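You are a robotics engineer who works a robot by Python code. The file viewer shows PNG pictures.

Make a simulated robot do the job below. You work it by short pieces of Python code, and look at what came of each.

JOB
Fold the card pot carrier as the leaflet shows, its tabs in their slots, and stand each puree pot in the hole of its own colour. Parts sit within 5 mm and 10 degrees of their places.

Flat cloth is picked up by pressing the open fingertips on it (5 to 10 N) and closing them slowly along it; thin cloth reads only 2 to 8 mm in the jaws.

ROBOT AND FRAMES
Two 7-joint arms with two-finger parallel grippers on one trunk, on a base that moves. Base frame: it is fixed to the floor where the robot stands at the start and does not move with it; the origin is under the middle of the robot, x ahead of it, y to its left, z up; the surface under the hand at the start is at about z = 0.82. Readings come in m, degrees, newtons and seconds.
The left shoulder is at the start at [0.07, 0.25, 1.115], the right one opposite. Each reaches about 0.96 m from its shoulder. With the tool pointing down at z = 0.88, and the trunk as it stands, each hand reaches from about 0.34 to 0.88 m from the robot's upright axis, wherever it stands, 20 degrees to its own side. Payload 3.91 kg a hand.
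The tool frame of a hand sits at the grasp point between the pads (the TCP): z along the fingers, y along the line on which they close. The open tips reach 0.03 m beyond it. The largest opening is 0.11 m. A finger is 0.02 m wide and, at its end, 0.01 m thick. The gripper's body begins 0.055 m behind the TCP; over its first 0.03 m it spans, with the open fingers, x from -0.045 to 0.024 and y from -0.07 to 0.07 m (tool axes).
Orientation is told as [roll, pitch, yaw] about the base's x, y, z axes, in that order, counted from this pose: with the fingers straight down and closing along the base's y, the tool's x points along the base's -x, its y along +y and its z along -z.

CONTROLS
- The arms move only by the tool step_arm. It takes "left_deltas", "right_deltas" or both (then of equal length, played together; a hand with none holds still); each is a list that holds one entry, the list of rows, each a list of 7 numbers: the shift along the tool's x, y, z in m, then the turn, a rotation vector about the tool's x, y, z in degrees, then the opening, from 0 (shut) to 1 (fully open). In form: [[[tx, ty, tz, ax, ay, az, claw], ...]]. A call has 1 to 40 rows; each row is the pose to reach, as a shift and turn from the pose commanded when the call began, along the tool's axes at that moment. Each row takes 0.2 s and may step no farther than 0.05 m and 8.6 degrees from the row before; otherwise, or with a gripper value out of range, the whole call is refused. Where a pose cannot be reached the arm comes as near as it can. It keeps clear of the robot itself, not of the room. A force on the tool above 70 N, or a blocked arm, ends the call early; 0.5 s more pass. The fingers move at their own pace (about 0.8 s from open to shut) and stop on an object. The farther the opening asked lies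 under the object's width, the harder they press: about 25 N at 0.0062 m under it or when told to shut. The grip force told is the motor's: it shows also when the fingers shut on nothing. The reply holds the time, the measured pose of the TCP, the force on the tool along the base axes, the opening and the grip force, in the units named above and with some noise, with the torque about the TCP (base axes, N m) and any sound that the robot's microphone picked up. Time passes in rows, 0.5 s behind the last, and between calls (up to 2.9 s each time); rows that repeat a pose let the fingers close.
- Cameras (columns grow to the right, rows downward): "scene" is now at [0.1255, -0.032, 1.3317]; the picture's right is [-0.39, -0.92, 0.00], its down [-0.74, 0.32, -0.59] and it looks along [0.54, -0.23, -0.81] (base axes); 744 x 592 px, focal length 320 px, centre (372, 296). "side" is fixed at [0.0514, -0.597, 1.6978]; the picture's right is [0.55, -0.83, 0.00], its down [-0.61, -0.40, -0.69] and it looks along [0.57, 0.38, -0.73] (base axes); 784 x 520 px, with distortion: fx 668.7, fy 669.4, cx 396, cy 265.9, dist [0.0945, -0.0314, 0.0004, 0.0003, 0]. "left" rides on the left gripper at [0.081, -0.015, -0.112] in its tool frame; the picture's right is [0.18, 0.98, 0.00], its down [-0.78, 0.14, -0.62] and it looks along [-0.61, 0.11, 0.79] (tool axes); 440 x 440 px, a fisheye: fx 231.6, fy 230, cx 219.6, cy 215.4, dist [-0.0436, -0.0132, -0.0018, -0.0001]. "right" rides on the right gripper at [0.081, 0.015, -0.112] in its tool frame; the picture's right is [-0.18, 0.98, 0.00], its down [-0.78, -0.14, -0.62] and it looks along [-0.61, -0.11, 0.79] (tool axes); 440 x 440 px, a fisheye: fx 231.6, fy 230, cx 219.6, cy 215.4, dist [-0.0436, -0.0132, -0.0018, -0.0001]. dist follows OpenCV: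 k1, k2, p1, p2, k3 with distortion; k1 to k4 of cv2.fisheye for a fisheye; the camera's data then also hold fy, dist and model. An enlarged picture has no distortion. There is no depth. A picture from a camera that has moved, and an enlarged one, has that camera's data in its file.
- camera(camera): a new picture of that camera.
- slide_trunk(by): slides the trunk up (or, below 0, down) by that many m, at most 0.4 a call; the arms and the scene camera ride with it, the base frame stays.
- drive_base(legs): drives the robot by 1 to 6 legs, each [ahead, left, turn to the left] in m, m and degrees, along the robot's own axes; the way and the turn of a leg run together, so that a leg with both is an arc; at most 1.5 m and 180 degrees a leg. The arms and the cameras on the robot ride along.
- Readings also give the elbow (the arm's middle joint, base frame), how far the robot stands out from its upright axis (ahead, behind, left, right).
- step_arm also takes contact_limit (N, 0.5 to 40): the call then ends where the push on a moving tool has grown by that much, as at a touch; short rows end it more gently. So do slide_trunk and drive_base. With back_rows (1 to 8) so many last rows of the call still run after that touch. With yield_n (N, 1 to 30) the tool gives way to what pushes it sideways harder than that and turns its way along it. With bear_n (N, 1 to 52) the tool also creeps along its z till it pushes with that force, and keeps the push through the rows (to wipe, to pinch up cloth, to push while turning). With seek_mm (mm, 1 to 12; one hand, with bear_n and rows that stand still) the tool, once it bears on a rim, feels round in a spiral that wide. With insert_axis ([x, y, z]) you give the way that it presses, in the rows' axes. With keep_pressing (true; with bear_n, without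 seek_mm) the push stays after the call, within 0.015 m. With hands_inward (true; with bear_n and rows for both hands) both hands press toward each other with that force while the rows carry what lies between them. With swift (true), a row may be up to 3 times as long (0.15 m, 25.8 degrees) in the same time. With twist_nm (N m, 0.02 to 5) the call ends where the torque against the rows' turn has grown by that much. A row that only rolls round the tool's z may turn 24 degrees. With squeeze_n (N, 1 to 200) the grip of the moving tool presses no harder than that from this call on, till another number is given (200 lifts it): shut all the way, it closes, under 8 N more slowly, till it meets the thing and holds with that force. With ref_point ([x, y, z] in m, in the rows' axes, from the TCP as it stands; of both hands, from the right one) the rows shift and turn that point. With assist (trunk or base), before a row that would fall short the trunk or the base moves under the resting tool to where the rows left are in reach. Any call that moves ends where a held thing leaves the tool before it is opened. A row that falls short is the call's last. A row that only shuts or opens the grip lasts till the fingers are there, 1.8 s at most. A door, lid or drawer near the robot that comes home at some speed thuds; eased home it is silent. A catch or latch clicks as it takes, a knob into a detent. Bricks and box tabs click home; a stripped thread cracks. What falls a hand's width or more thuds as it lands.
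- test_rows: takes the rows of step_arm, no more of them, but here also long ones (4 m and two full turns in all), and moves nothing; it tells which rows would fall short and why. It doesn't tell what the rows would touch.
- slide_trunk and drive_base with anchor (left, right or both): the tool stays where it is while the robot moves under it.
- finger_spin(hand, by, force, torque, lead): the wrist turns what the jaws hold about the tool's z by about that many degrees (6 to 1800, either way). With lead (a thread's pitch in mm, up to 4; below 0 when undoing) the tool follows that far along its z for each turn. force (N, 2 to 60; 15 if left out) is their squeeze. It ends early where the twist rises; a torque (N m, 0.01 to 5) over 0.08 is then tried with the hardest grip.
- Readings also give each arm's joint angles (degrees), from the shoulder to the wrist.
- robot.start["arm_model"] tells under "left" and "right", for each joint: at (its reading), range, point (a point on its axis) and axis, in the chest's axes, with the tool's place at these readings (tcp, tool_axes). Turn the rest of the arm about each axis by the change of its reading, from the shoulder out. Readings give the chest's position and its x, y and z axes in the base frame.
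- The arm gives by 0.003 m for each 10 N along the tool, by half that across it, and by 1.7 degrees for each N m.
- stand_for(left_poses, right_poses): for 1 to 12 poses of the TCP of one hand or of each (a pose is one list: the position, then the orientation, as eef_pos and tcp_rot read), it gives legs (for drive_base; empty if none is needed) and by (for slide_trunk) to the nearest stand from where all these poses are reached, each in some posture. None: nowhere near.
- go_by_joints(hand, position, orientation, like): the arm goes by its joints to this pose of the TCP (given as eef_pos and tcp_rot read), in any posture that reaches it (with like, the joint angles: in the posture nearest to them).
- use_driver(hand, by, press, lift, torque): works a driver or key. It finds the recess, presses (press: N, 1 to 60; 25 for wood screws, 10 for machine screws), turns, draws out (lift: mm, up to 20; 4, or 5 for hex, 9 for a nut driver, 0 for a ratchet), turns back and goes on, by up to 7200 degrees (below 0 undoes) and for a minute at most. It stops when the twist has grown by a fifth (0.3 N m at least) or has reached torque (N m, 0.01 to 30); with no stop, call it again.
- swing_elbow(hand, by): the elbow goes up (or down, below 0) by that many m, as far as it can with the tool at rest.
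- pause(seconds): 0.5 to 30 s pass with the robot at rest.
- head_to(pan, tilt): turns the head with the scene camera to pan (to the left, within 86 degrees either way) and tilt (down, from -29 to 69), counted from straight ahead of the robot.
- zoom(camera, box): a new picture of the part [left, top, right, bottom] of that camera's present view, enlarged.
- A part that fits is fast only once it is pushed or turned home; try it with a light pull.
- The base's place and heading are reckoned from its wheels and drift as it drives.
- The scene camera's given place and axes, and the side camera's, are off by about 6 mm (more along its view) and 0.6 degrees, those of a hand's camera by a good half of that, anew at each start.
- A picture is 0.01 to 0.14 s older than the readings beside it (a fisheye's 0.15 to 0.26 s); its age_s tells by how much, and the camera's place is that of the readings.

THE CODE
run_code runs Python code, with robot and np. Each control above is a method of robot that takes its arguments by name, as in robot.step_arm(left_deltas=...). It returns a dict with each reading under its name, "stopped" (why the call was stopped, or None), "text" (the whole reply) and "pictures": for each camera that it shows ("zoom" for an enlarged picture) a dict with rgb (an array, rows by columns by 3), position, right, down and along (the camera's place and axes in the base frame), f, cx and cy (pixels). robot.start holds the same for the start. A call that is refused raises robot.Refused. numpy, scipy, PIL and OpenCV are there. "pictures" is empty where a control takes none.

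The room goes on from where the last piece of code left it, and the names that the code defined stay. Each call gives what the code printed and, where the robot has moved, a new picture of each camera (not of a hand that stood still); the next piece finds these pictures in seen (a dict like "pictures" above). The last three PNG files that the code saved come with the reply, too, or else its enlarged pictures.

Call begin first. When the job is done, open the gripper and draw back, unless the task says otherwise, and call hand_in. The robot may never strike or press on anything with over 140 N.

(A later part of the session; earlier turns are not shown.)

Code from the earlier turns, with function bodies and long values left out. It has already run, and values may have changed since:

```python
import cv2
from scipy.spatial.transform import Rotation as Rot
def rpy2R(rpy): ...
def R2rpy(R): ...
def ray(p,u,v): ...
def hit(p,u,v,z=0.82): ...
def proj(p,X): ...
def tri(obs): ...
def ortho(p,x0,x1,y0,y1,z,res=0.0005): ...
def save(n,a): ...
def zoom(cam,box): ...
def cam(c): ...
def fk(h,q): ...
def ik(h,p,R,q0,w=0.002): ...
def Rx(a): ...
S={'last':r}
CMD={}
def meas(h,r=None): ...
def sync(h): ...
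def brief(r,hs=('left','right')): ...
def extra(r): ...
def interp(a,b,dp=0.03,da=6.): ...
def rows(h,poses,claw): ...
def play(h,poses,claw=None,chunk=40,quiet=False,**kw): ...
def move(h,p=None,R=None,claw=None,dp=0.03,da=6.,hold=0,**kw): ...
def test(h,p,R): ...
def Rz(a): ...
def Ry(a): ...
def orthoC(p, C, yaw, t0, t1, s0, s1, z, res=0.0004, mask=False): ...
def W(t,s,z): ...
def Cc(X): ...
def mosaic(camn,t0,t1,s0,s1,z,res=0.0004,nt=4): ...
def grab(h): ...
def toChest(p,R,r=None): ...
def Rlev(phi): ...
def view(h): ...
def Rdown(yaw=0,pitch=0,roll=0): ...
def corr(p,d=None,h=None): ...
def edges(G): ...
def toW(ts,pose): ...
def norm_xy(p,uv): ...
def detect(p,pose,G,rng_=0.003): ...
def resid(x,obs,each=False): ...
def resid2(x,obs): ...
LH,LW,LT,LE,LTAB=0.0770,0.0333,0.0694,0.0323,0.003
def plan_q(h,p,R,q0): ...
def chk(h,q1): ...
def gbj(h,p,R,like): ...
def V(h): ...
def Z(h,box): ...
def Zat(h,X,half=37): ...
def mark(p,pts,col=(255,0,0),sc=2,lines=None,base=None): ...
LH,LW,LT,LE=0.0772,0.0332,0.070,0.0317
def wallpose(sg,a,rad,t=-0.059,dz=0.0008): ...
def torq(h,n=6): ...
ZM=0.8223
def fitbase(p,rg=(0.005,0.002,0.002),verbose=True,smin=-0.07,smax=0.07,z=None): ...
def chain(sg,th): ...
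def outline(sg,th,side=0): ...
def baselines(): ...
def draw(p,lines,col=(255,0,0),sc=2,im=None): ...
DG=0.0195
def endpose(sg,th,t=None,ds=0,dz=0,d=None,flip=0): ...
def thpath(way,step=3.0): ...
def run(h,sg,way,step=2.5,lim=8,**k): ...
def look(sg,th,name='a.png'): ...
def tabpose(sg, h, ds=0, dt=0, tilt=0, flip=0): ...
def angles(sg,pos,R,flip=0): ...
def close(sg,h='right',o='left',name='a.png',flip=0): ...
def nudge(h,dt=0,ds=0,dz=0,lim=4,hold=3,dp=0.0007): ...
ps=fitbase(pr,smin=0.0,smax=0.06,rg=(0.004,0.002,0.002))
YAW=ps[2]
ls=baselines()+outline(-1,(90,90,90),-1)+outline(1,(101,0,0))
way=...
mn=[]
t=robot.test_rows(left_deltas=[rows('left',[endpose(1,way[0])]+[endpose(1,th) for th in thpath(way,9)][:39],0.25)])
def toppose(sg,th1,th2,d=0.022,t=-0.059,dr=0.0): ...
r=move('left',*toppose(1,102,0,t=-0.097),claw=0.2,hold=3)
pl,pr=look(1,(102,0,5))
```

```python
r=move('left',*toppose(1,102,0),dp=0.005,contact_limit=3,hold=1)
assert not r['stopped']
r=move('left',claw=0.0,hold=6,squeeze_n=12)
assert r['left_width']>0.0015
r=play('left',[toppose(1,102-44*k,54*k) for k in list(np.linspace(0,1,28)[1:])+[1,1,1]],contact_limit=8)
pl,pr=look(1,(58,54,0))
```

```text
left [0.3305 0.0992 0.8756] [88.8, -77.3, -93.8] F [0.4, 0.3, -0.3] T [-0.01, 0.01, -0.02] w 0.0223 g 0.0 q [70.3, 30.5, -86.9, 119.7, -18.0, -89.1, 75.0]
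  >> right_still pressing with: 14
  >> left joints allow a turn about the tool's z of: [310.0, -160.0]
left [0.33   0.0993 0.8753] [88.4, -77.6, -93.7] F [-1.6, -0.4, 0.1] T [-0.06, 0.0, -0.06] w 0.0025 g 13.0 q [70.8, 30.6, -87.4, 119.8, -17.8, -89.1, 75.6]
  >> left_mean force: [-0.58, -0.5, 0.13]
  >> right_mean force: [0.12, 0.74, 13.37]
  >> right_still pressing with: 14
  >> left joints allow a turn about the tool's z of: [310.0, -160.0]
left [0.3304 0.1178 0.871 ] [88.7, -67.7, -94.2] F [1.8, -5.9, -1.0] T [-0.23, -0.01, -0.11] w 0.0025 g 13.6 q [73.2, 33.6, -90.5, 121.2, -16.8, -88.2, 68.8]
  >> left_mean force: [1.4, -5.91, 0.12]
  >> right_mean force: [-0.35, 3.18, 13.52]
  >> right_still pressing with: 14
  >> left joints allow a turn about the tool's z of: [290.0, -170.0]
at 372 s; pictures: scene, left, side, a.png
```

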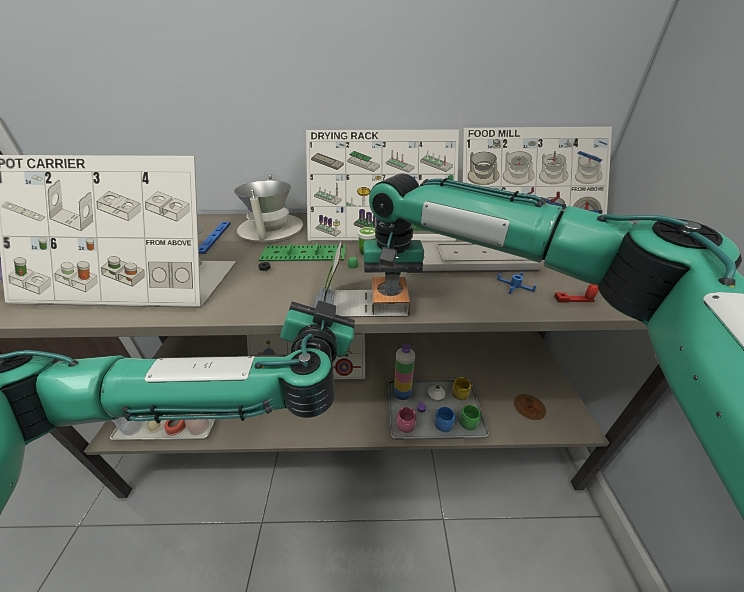

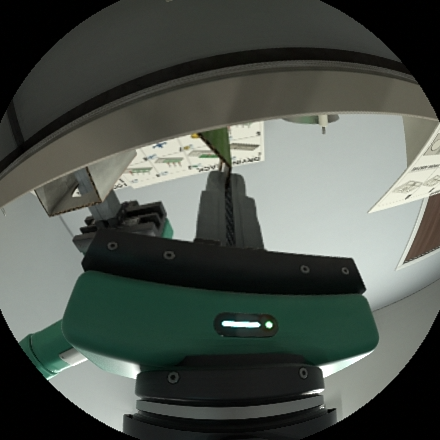

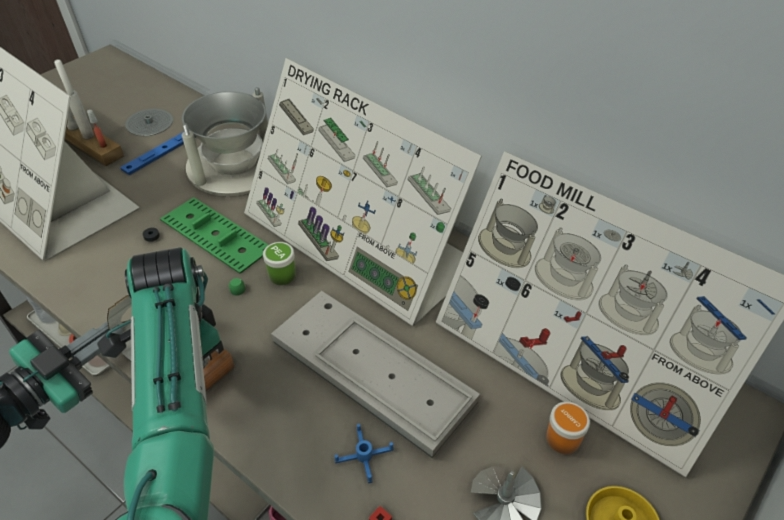

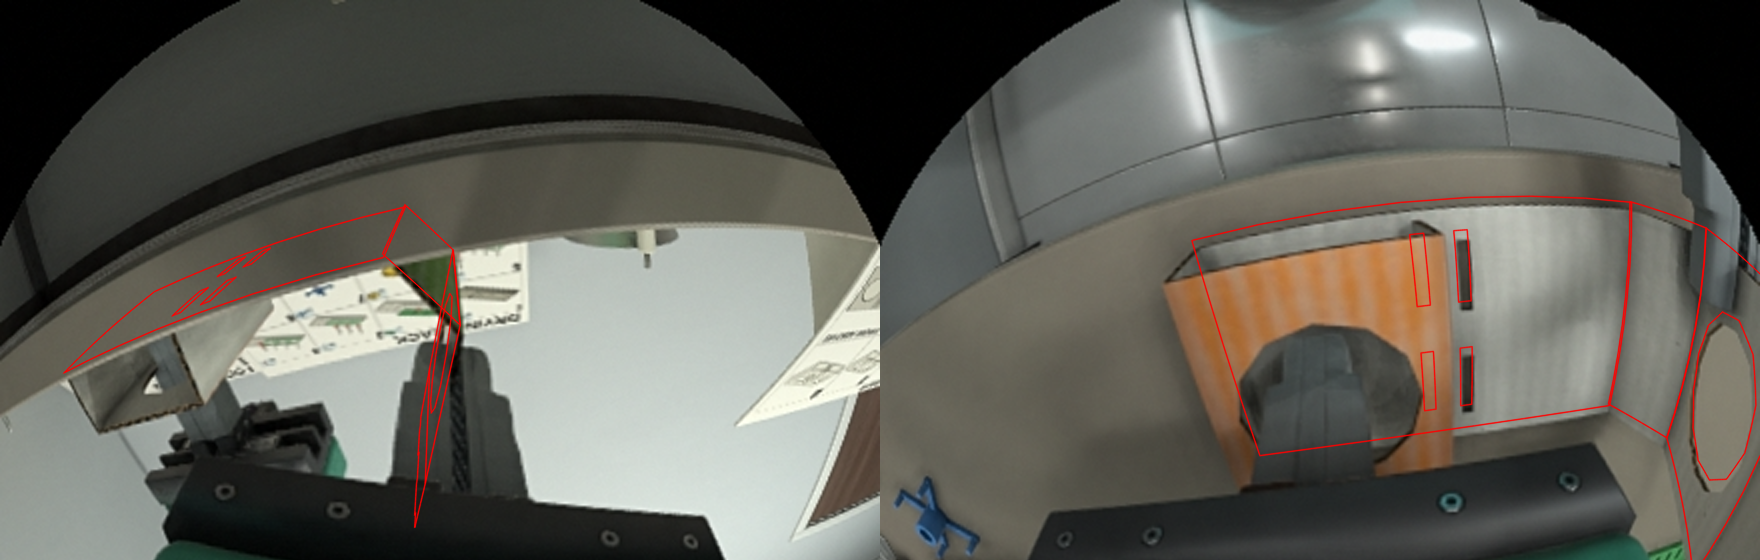

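```python
r=play('left',[toppose(1,58+24*k,54-26*k) for k in list(np.linspace(0,1,14)[1:])+[1,1,1]],contact_limit=10)
r=move('left',claw=0.2,hold=5)
r=nudge('left',dt=-40,dp=0.006,hold=1)
r=move('left',*endpose(1,(82,28,0),t=-0.099),claw=0.25,hold=3)
pl,pr=look(1,(82,28,0))
```

```text
left [0.3307 0.1077 0.8751] [88.5, -69.1, -93.7] F [0.3, 1.3, 0.2] T [0.0, 0.0, 0.03] w 0.0025 g 13.3 q [72.8, 31.9, -89.5, 120.6, -16.6, -89.2, 69.0]
  >> left_mean force: [1.09, 1.82, -0.06]
  >> right_mean force: [-0.91, 0.47, 13.81]
  >> right_still pressing with: 14
  >> left joints allow a turn about the tool's z of: [300.0, -170.0]
left [0.3305 0.1068 0.8741] [88.4, -69.1, -93.7] F [0.2, 0.4, -0.6] T [-0.01, 0.03, 0.03] w 0.0216 g 0.1 q [72.8, 31.8, -89.4, 120.5, -16.5, -89.1, 69.0]
  >> left_mean force: [0.28, 0.35, -0.21]
  >> right_mean force: [-0.13, 0.88, 13.37]
  >> right_still pressing with: 14
  >> left joints allow a turn about the tool's z of: [300.0, -170.0]
left [0.2909 0.1124 0.8763] [88.4, -69.1, -93.7] F [0.7, -0.5, -0.1] T [0.03, 0.0, 0.0] w 0.0216 g 0.1 q [72.1, 32.0, -90.8, 126.5, -18.0, -95.0, 68.4]
  >> right_still pressing with: 14
  >> left joints allow a turn about the tool's z of: [300.0, -170.0]
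left [0.2896 0.0875 0.9392] [88.2, -69.0, -93.6] F [-0.5, -0.4, -0.4] T [0.02, 0.02, -0.01] w 0.0278 g 0.0 q [76.9, 27.8, -85.1, 126.6, -10.5, -98.3, 63.3]
  >> left_mean force: [-0.09, 0.12, 0.06]
  >> right_mean force: [-0.59, 0.81, 13.05]
  >> right_still pressing with: 14
  >> left joints allow a turn about the tool's z of: [300.0, -170.0]
at 382 s; pictures: scene, left, side, a.png
```

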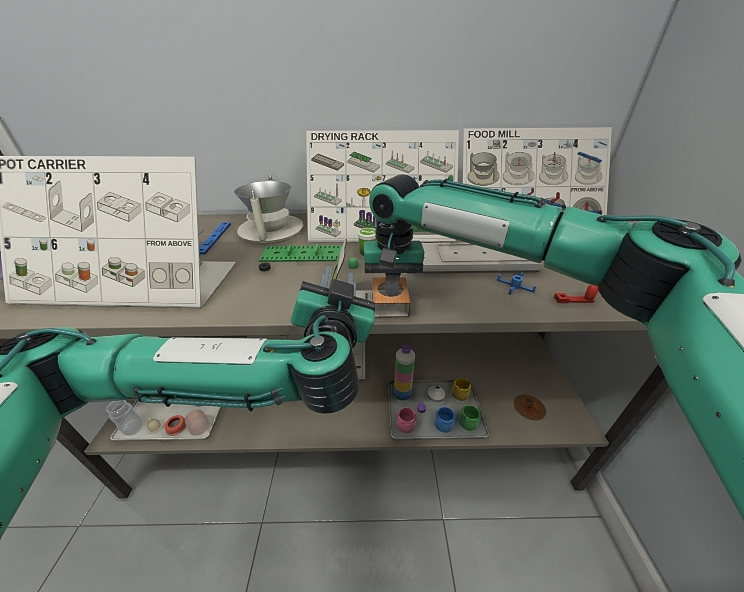

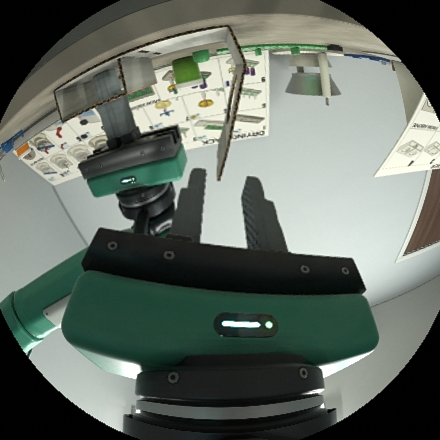

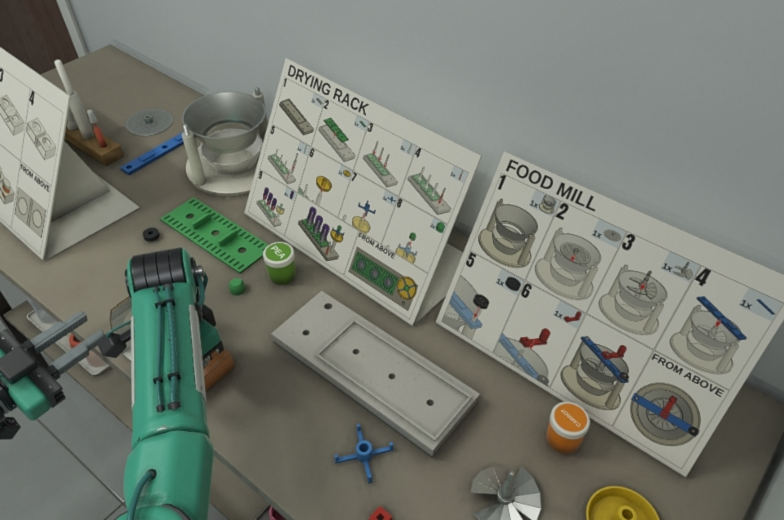

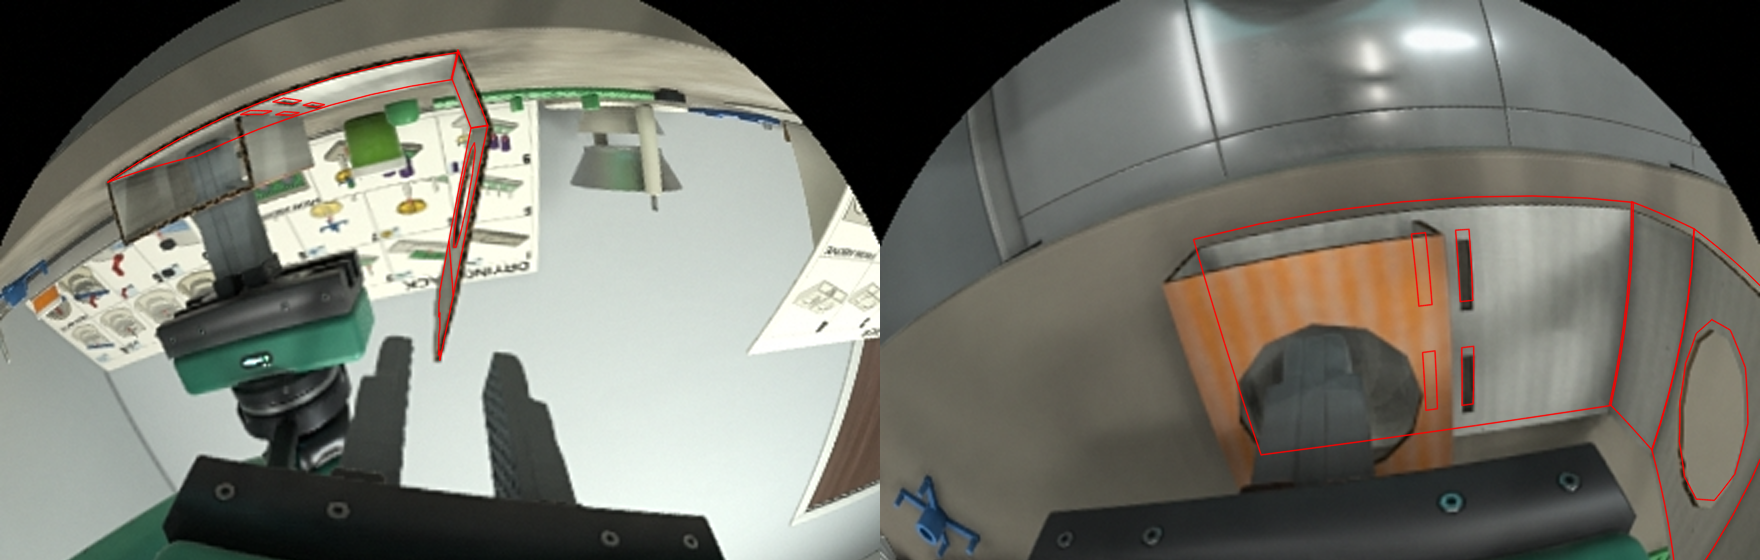

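```python
def avg(h,n=6):
    P=[];Rs=[]
    for i in range(n):
        r=robot.pause(seconds=0.5);p,R=meas(h,r);P.append(p);Rs.append(R)
    S['last']=r
    return np.mean(P,0),Rot.from_matrix(np.array(Rs)).mean().as_matrix()
def resync(h,n=6):
    p,R=avg(h,n);print('resync',Rz(YAW).T@(p-CMD[h][0])*1000,Rz(YAW).T@Rot.from_matrix(R@CMD[h][1].T).as_rotvec(degrees=True));CMD[h]=(p,R)
resync('left');print('right',S['last']['right_eef_pos'],S['last']['right_tcp_rot'],S['last']['robot x, y, heading'])
way=[(82,28,0),(70,40,25),(62,46,60),(60,48,88),(60,58,115),(58,95,95),(58,112,66),(66,95,85),(84,87,96)]
r=move('left',*endpose(1,way[0]),dp=0.005,contact_limit=3,hold=1)
assert not r['stopped']
r=move('left',claw=0.0,hold=6,squeeze_n=16)
assert r['left_width']>0.0015
r=run('left',1,way[0:3],step=2,lim=12)
pl,pr=look(1,way[2])
```

```text
resync [ 0.3644  0.391  -0.1794] [0.893  0.5358 0.0926]
right [0.3835, -0.0196, 0.8527] [0.1, -0.2, -5.0] [-0.302, 0.0952, -5.6]
left [0.3279 0.0833 0.9391] [89.6, -70.2, -94.7] F [-0.1, 0.6, 0.2] T [-0.01, 0.02, 0.02] w 0.0278 g 0.0 q [77.5, 27.9, -84.4, 120.8, -9.9, -92.5, 64.9]
  >> right_still pressing with: 14
  >> left joints allow a turn about the tool's z of: [300.0, -170.0]
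left [0.3278 0.0836 0.9389] [91.1, -70.4, -96.2] F [-0.9, -0.3, 2.0] T [0.03, -0.04, -0.05] w 0.002 g 15.0 q [77.4, 28.0, -84.6, 120.7, -10.6, -92.3, 65.1]
  >> left_mean force: [-0.61, -0.23, 1.37]
  >> right_mean force: [-0.11, 0.88, 13.22]
  >> right_still pressing with: 14
  >> left joints allow a turn about the tool's z of: [300.0, -170.0]
left [0.3276 0.084  0.9239] [90.1, -12.2, -95.6] F [-0.4, -1.0, 3.6] T [-0.02, -0.11, -0.05] w 0.002 g 15.6 q [93.4, 27.1, -103.7, 120.5, -3.1, -93.6, 24.3]
  >> left_mean force: [-0.86, -1.56, 3.97]
  >> right_mean force: [0.65, 1.02, 14.84]
  >> right_still pressing with: 14
  >> left joints allow a turn about the tool's z of: [240.0, -220.0]
err [-1.4703 -0.5733  1.6579]
at 398 s; pictures: scene, left, side, a.png
```

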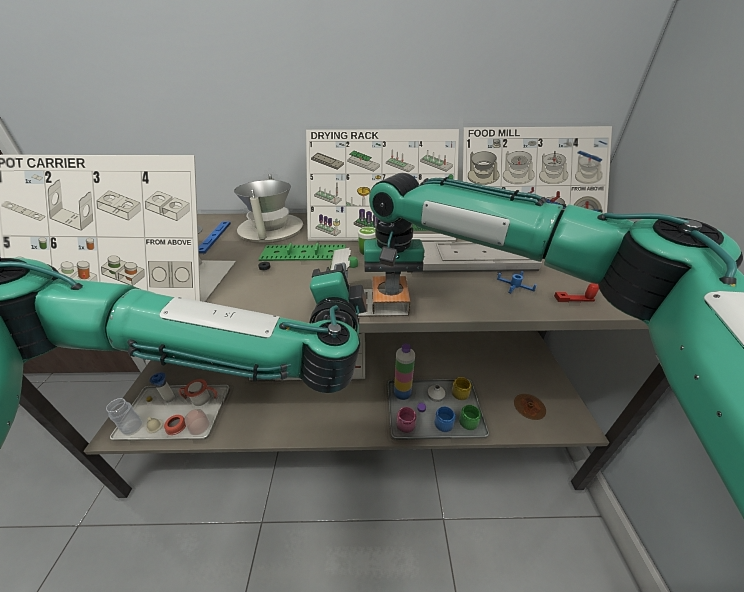

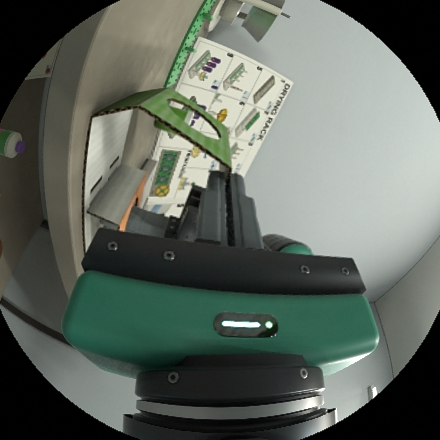

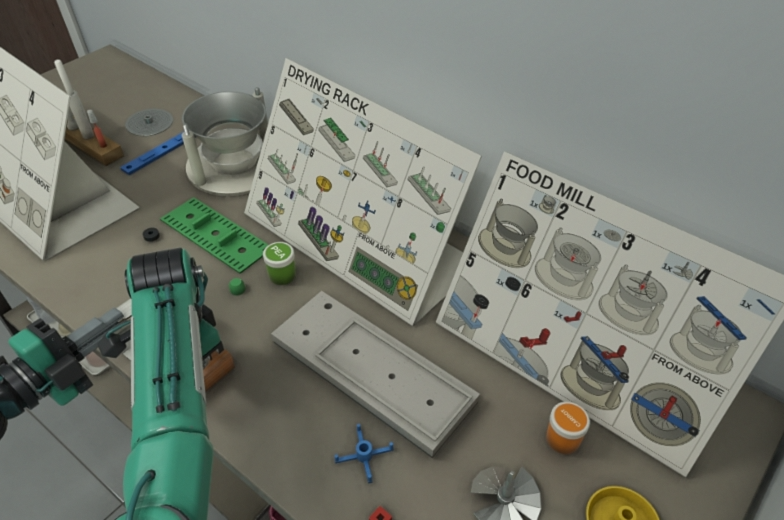

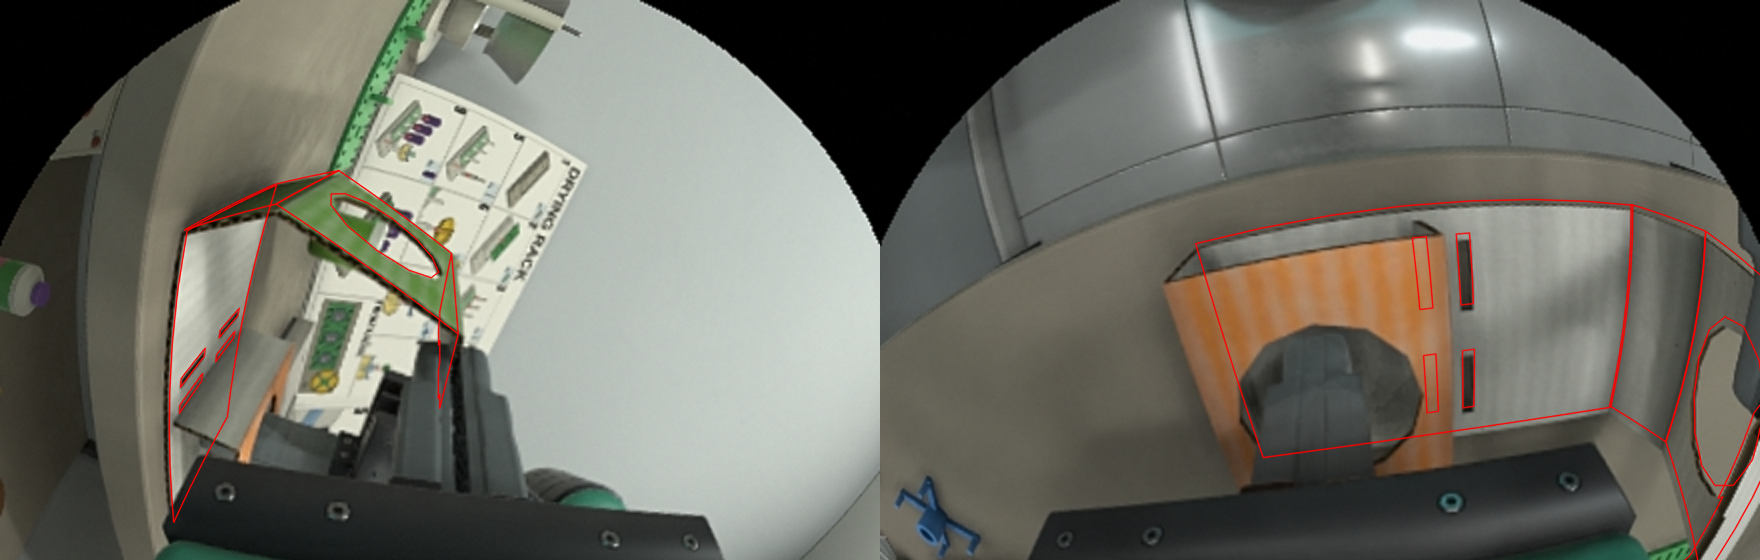

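```python
r=run('left',1,way[2:5],step=2,lim=10)
assert not r['stopped']
pl,pr=look(1,way[4],'a.png')
r=run('left',1,way[4:7],step=2,lim=10)
pl,pr=look(1,way[6],'b.png')
assert not r['stopped']
r=run('left',1,[way[6],(66,97,87),(82,89,97)],step=2,lim=10)
pl,pr=look(1,(82,89,97),'c.png')
```

```text
left [0.3276 0.0794 0.8986] [90.5, 52.9, -95.0] F [-0.9, -1.2, 2.0] T [0.0, -0.02, 0.02] w 0.002 g 15.4 q [108.7, 18.3, -124.8, 119.3, 5.2, -94.4, -19.5]
  >> left_mean force: [-1.23, -0.66, 1.36]
  >> right_mean force: [0.28, 1.18, 14.74]
  >> right_still pressing with: 14
  >> left joints allow a turn about the tool's z of: [180.0, -290.0]
err [-1.0535 -2.2746  1.315 ]
left [0.3235 0.045  0.8461] [90.8, 55.9, -94.8] F [-0.7, -2.7, 1.9] T [0.05, -0.05, -0.05] w 0.002 g 15.4 q [103.0, 11.6, -126.4, 113.8, 3.5, -97.4, -19.9]
  >> left_mean force: [-1.31, -1.89, 1.33]
  >> right_mean force: [0.13, 1.71, 14.62]
  >> right_still pressing with: 14
  >> left joints allow a turn about the tool's z of: [180.0, -280.0]
err [-2.02   -2.6555 -0.3443]
left [0.3246 0.0439 0.8478] [100.0, 87.6, -85.2] F [-2.0, 0.9, -0.6] T [-0.01, 0.05, -0.03] w 0.002 g 15.1 q [108.7, 6.4, -132.5, 113.5, 9.4, -96.8, -43.7]
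  >> left_mean force: [-1.25, 1.69, -0.04]
  >> right_mean force: [0.5, 0.61, 13.0]
  >> right_still pressing with: 14
  >> left joints allow a turn about the tool's z of: [140.0, -310.0]
err [-0.8249 -0.7006  1.1608]
at 423 s; pictures: scene, left, side, a.png, b.png, c.png
```

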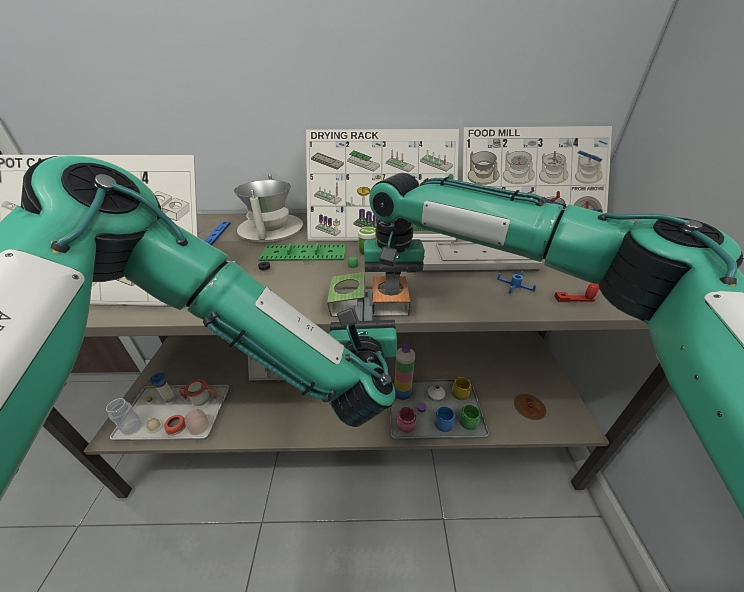

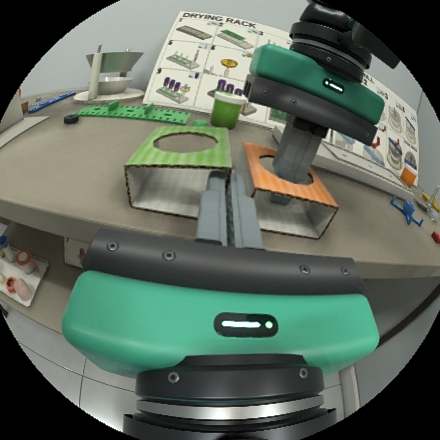

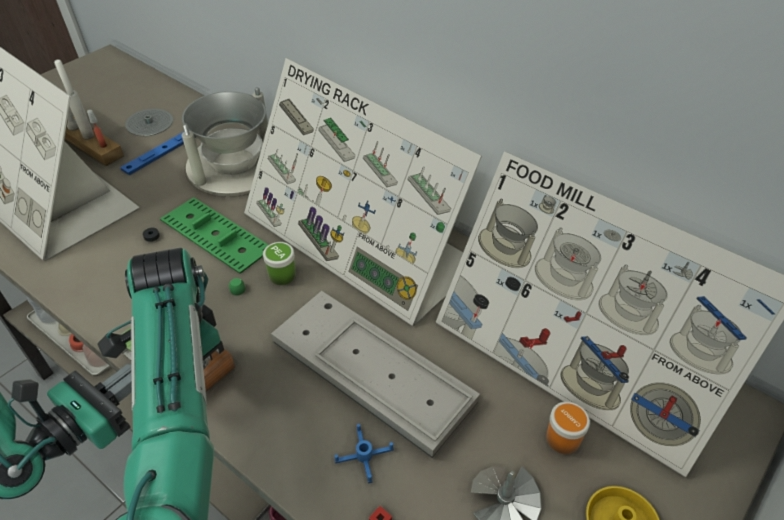

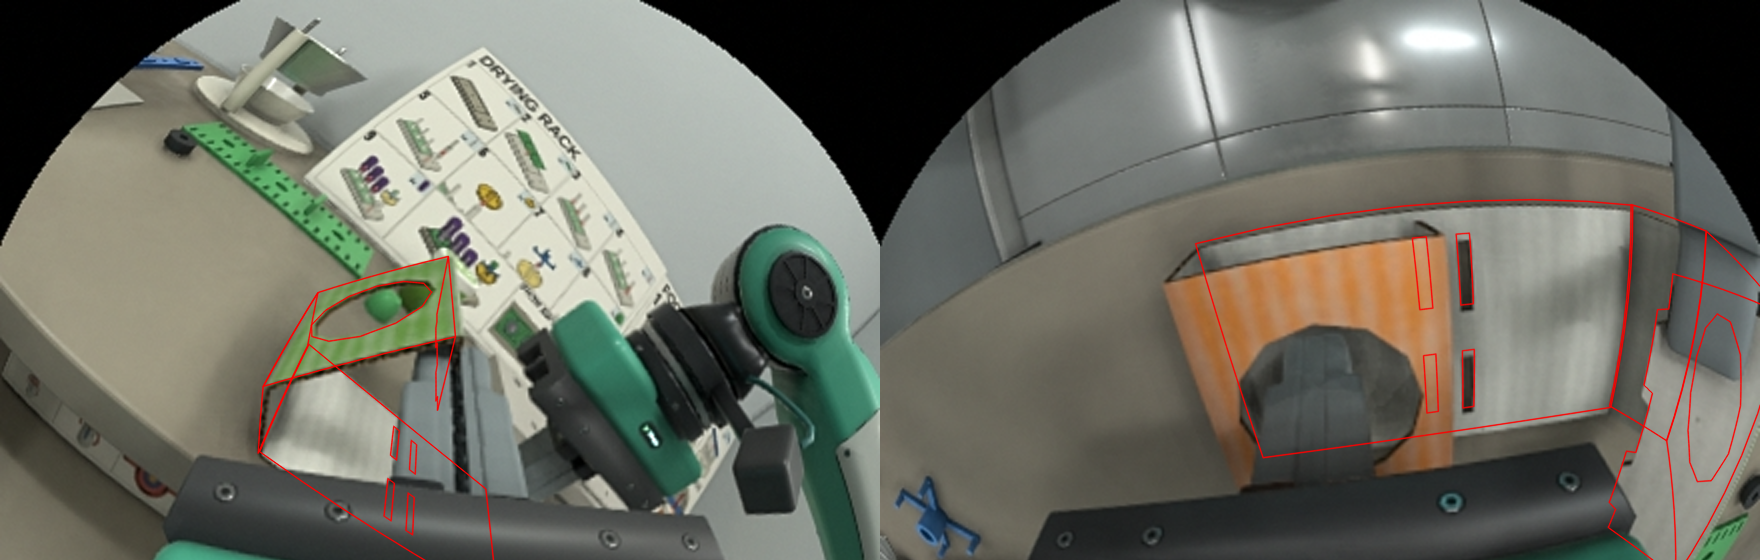

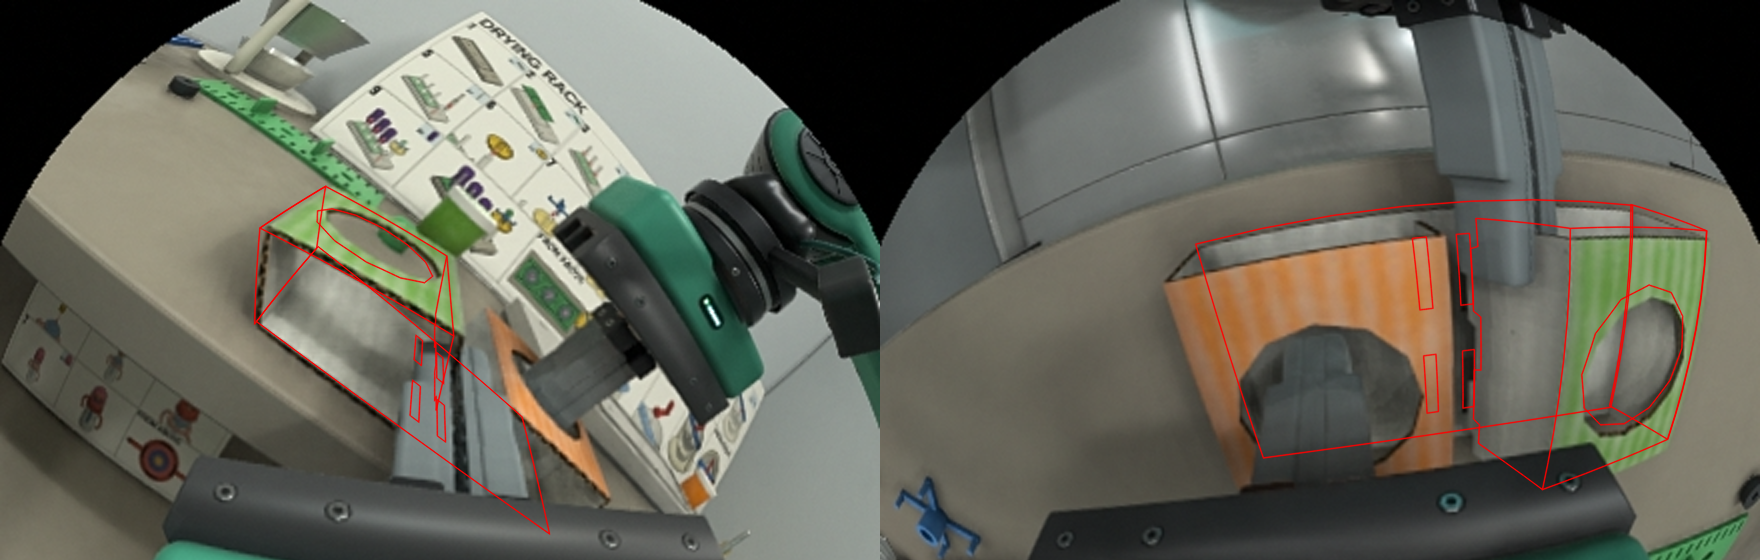

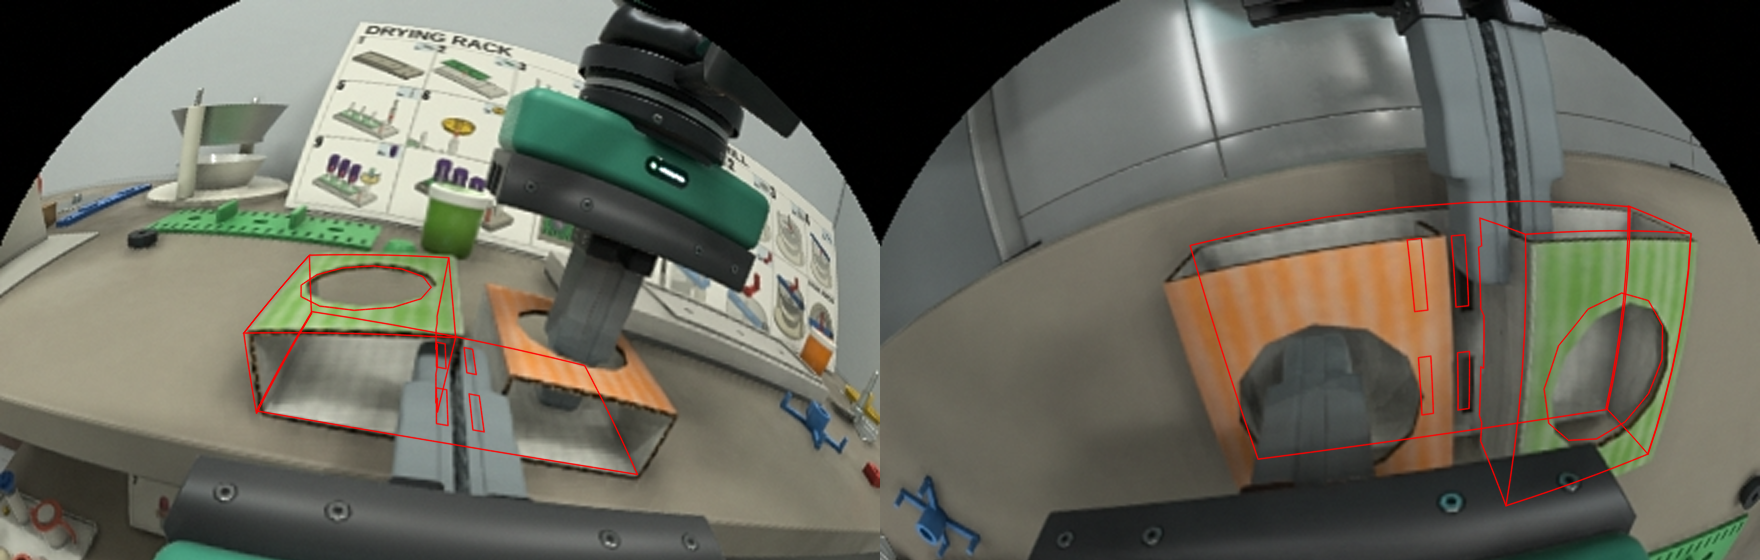

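```python
r=move('left',*tabpose(1,0.003,ds=0.002,dt=0.0008),dp=0.001,da=1,contact_limit=4,hold=3)
def close2(name='a.png'):
    view('right')
    a=Z('right',[255,112,335,192]);b=Z('right',[255,150,335,230])
    save(name,np.hstack([cv2.resize(x['rgb'],None,fx=2,fy=2,interpolation=cv2.INTER_CUBIC) for x in (a,b)]))
    print(Cc(meas('left')[0]),Cc(CMD['left'][0]))
close2()
```

```text
left [0.3248 0.0414 0.8417] [127.6, 89.5, -57.5] F [-1.7, 1.1, 1.2] T [-0.02, 0.0, -0.01] w 0.002 g 14.9 q [105.7, 7.7, -130.6, 112.8, 7.0, -97.5, -48.3]
STOPPED stopped in row 9 (left hand): the force on the tool changed by as much as was asked; the commanded pose now lies on the row's line, as far along as the tool got
  >> left_mean force: [-3.5, 2.41, 0.23]
  >> right_mean force: [1.15, -0.65, 14.74]
  >> right_still pressing with: 14
  >> left joints allow a turn about the tool's z of: [140.0, -310.0]
  >> stopped in row 9 (left hand): the force on the tool changed by as much as was asked; the commanded pose now lies on the row's line, as far along as the tool got
[-0.0594  0.0088  0.8419] [-0.0594  0.0088  0.8417]
at 426 s; pictures: scene, left, side, a.png
```

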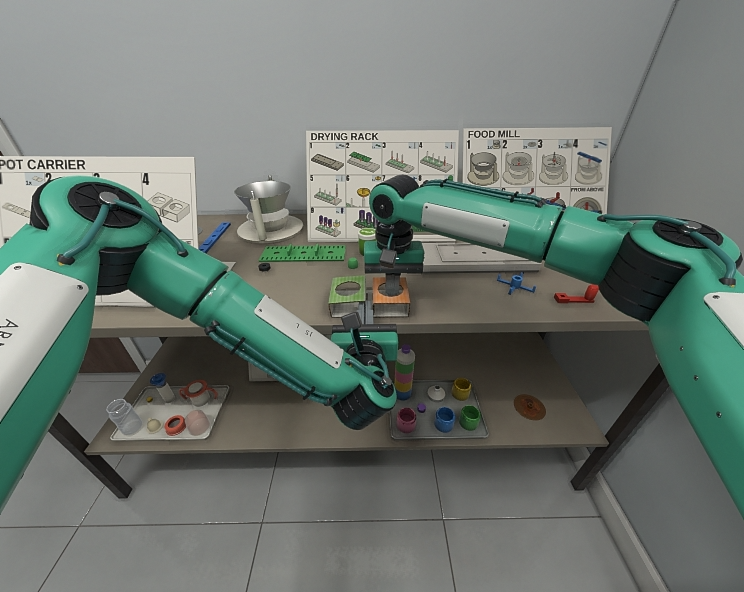

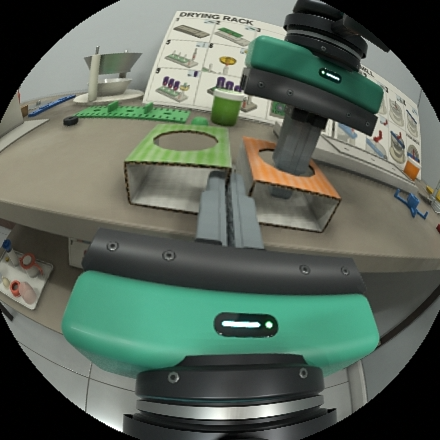

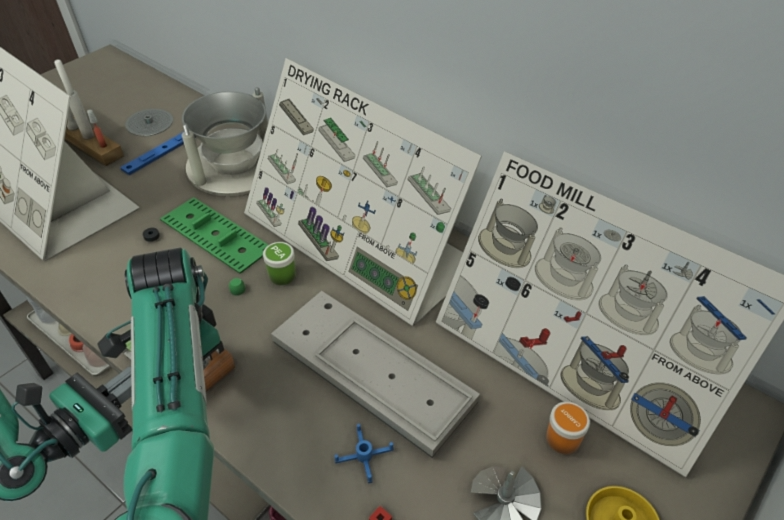

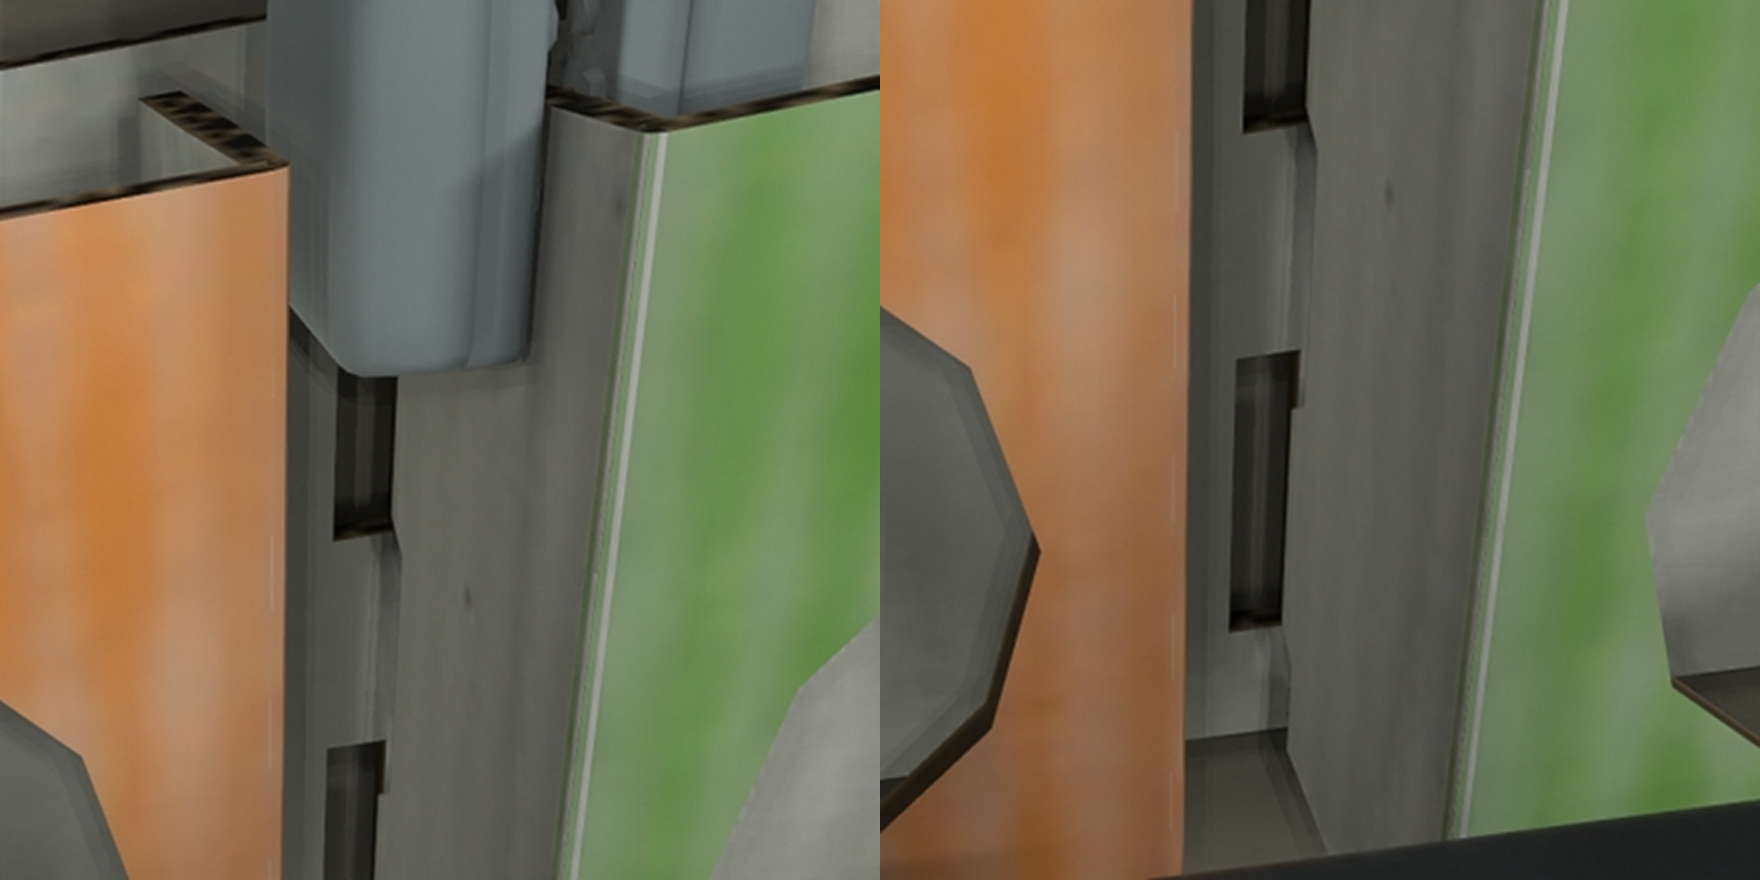

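```python
r=nudge('left',dt=-0.4,ds=-1.2,dz=-3.5,lim=6)
close2()
```

```text
left [0.3255 0.0408 0.8381] [129.2, 89.5, -55.7] F [1.2, 2.8, 1.6] T [-0.09, -0.03, -0.03] w 0.002 g 15.7 q [105.3, 7.5, -130.6, 112.5, 6.9, -97.7, -48.2]
  >> left_mean force: [0.67, 2.46, 1.36]
  >> right_mean force: [1.94, -1.34, 13.24]
  >> right_still pressing with: 14
  >> left joints allow a turn about the tool's z of: [140.0, -310.0]
[-0.0587  0.0082  0.8381] [-0.0598  0.0076  0.8382]
at 429 s; pictures: scene, left, side, a.png
```

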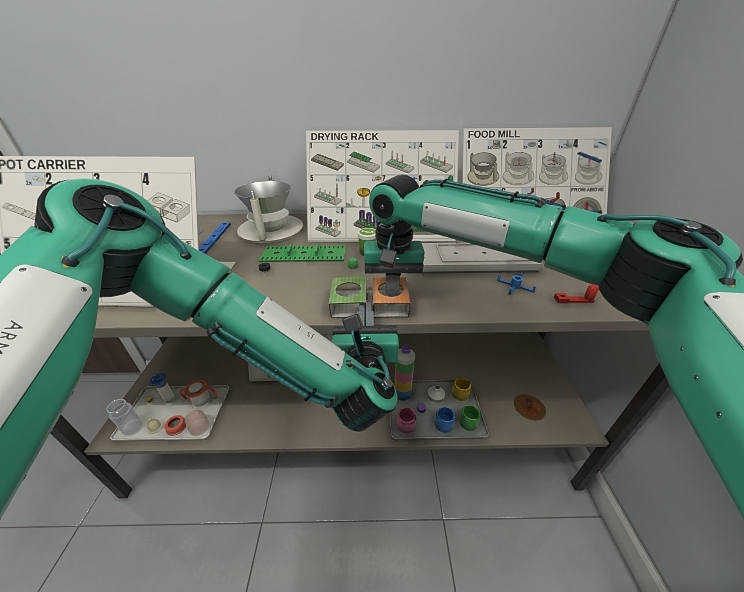

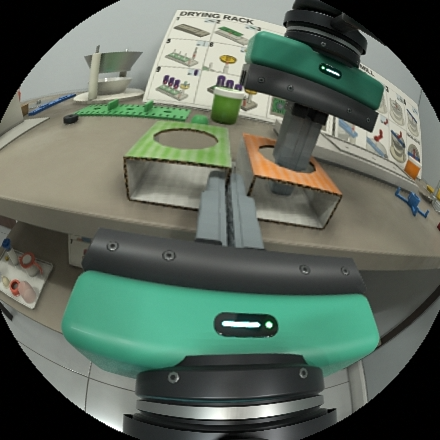

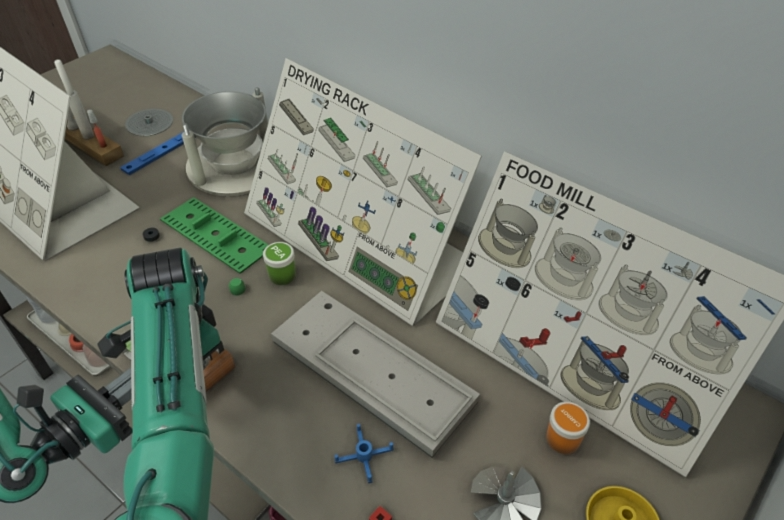

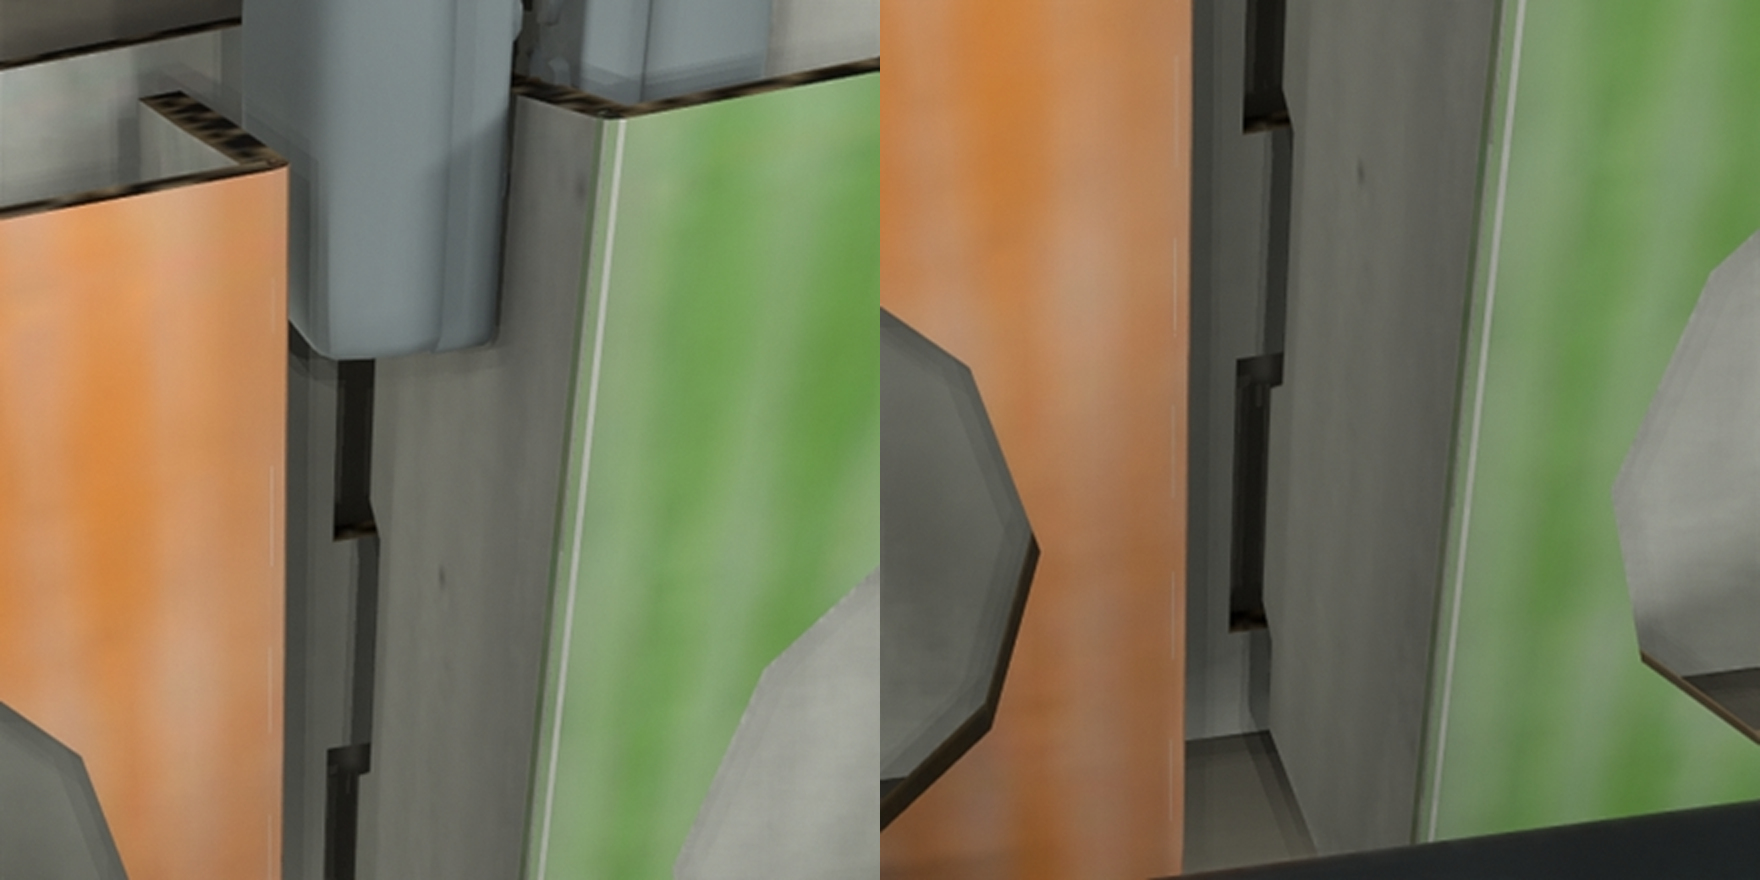

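```python
r=nudge('left',dz=0.8,lim=6,hold=1)
r=nudge('left',ds=-1.3,lim=6)
close2()
```

```text
left [0.3253 0.0407 0.8381] [129.5, 89.6, -55.6] F [1.0, 2.3, 0.2] T [-0.06, -0.01, 0.05] w 0.002 g 15.3 q [105.3, 7.5, -130.6, 112.5, 6.9, -97.7, -48.2]
  >> right_still pressing with: 14
  >> left joints allow a turn about the tool's z of: [140.0, -310.0]
left [0.3243 0.0396 0.8383] [127.6, 89.5, -57.6] F [-0.5, 2.3, 0.2] T [-0.06, -0.03, -0.01] w 0.002 g 15.5 q [105.2, 7.3, -130.5, 112.4, 7.0, -97.7, -48.3]
  >> left_mean force: [-1.26, 2.23, 0.32]
  >> right_mean force: [2.21, -1.21, 13.04]
  >> right_still pressing with: 14
  >> left joints allow a turn about the tool's z of: [140.0, -310.0]
[-0.0597  0.007   0.8383] [-0.0598  0.0063  0.839 ]
at 432 s; pictures: scene, side, a.png
```

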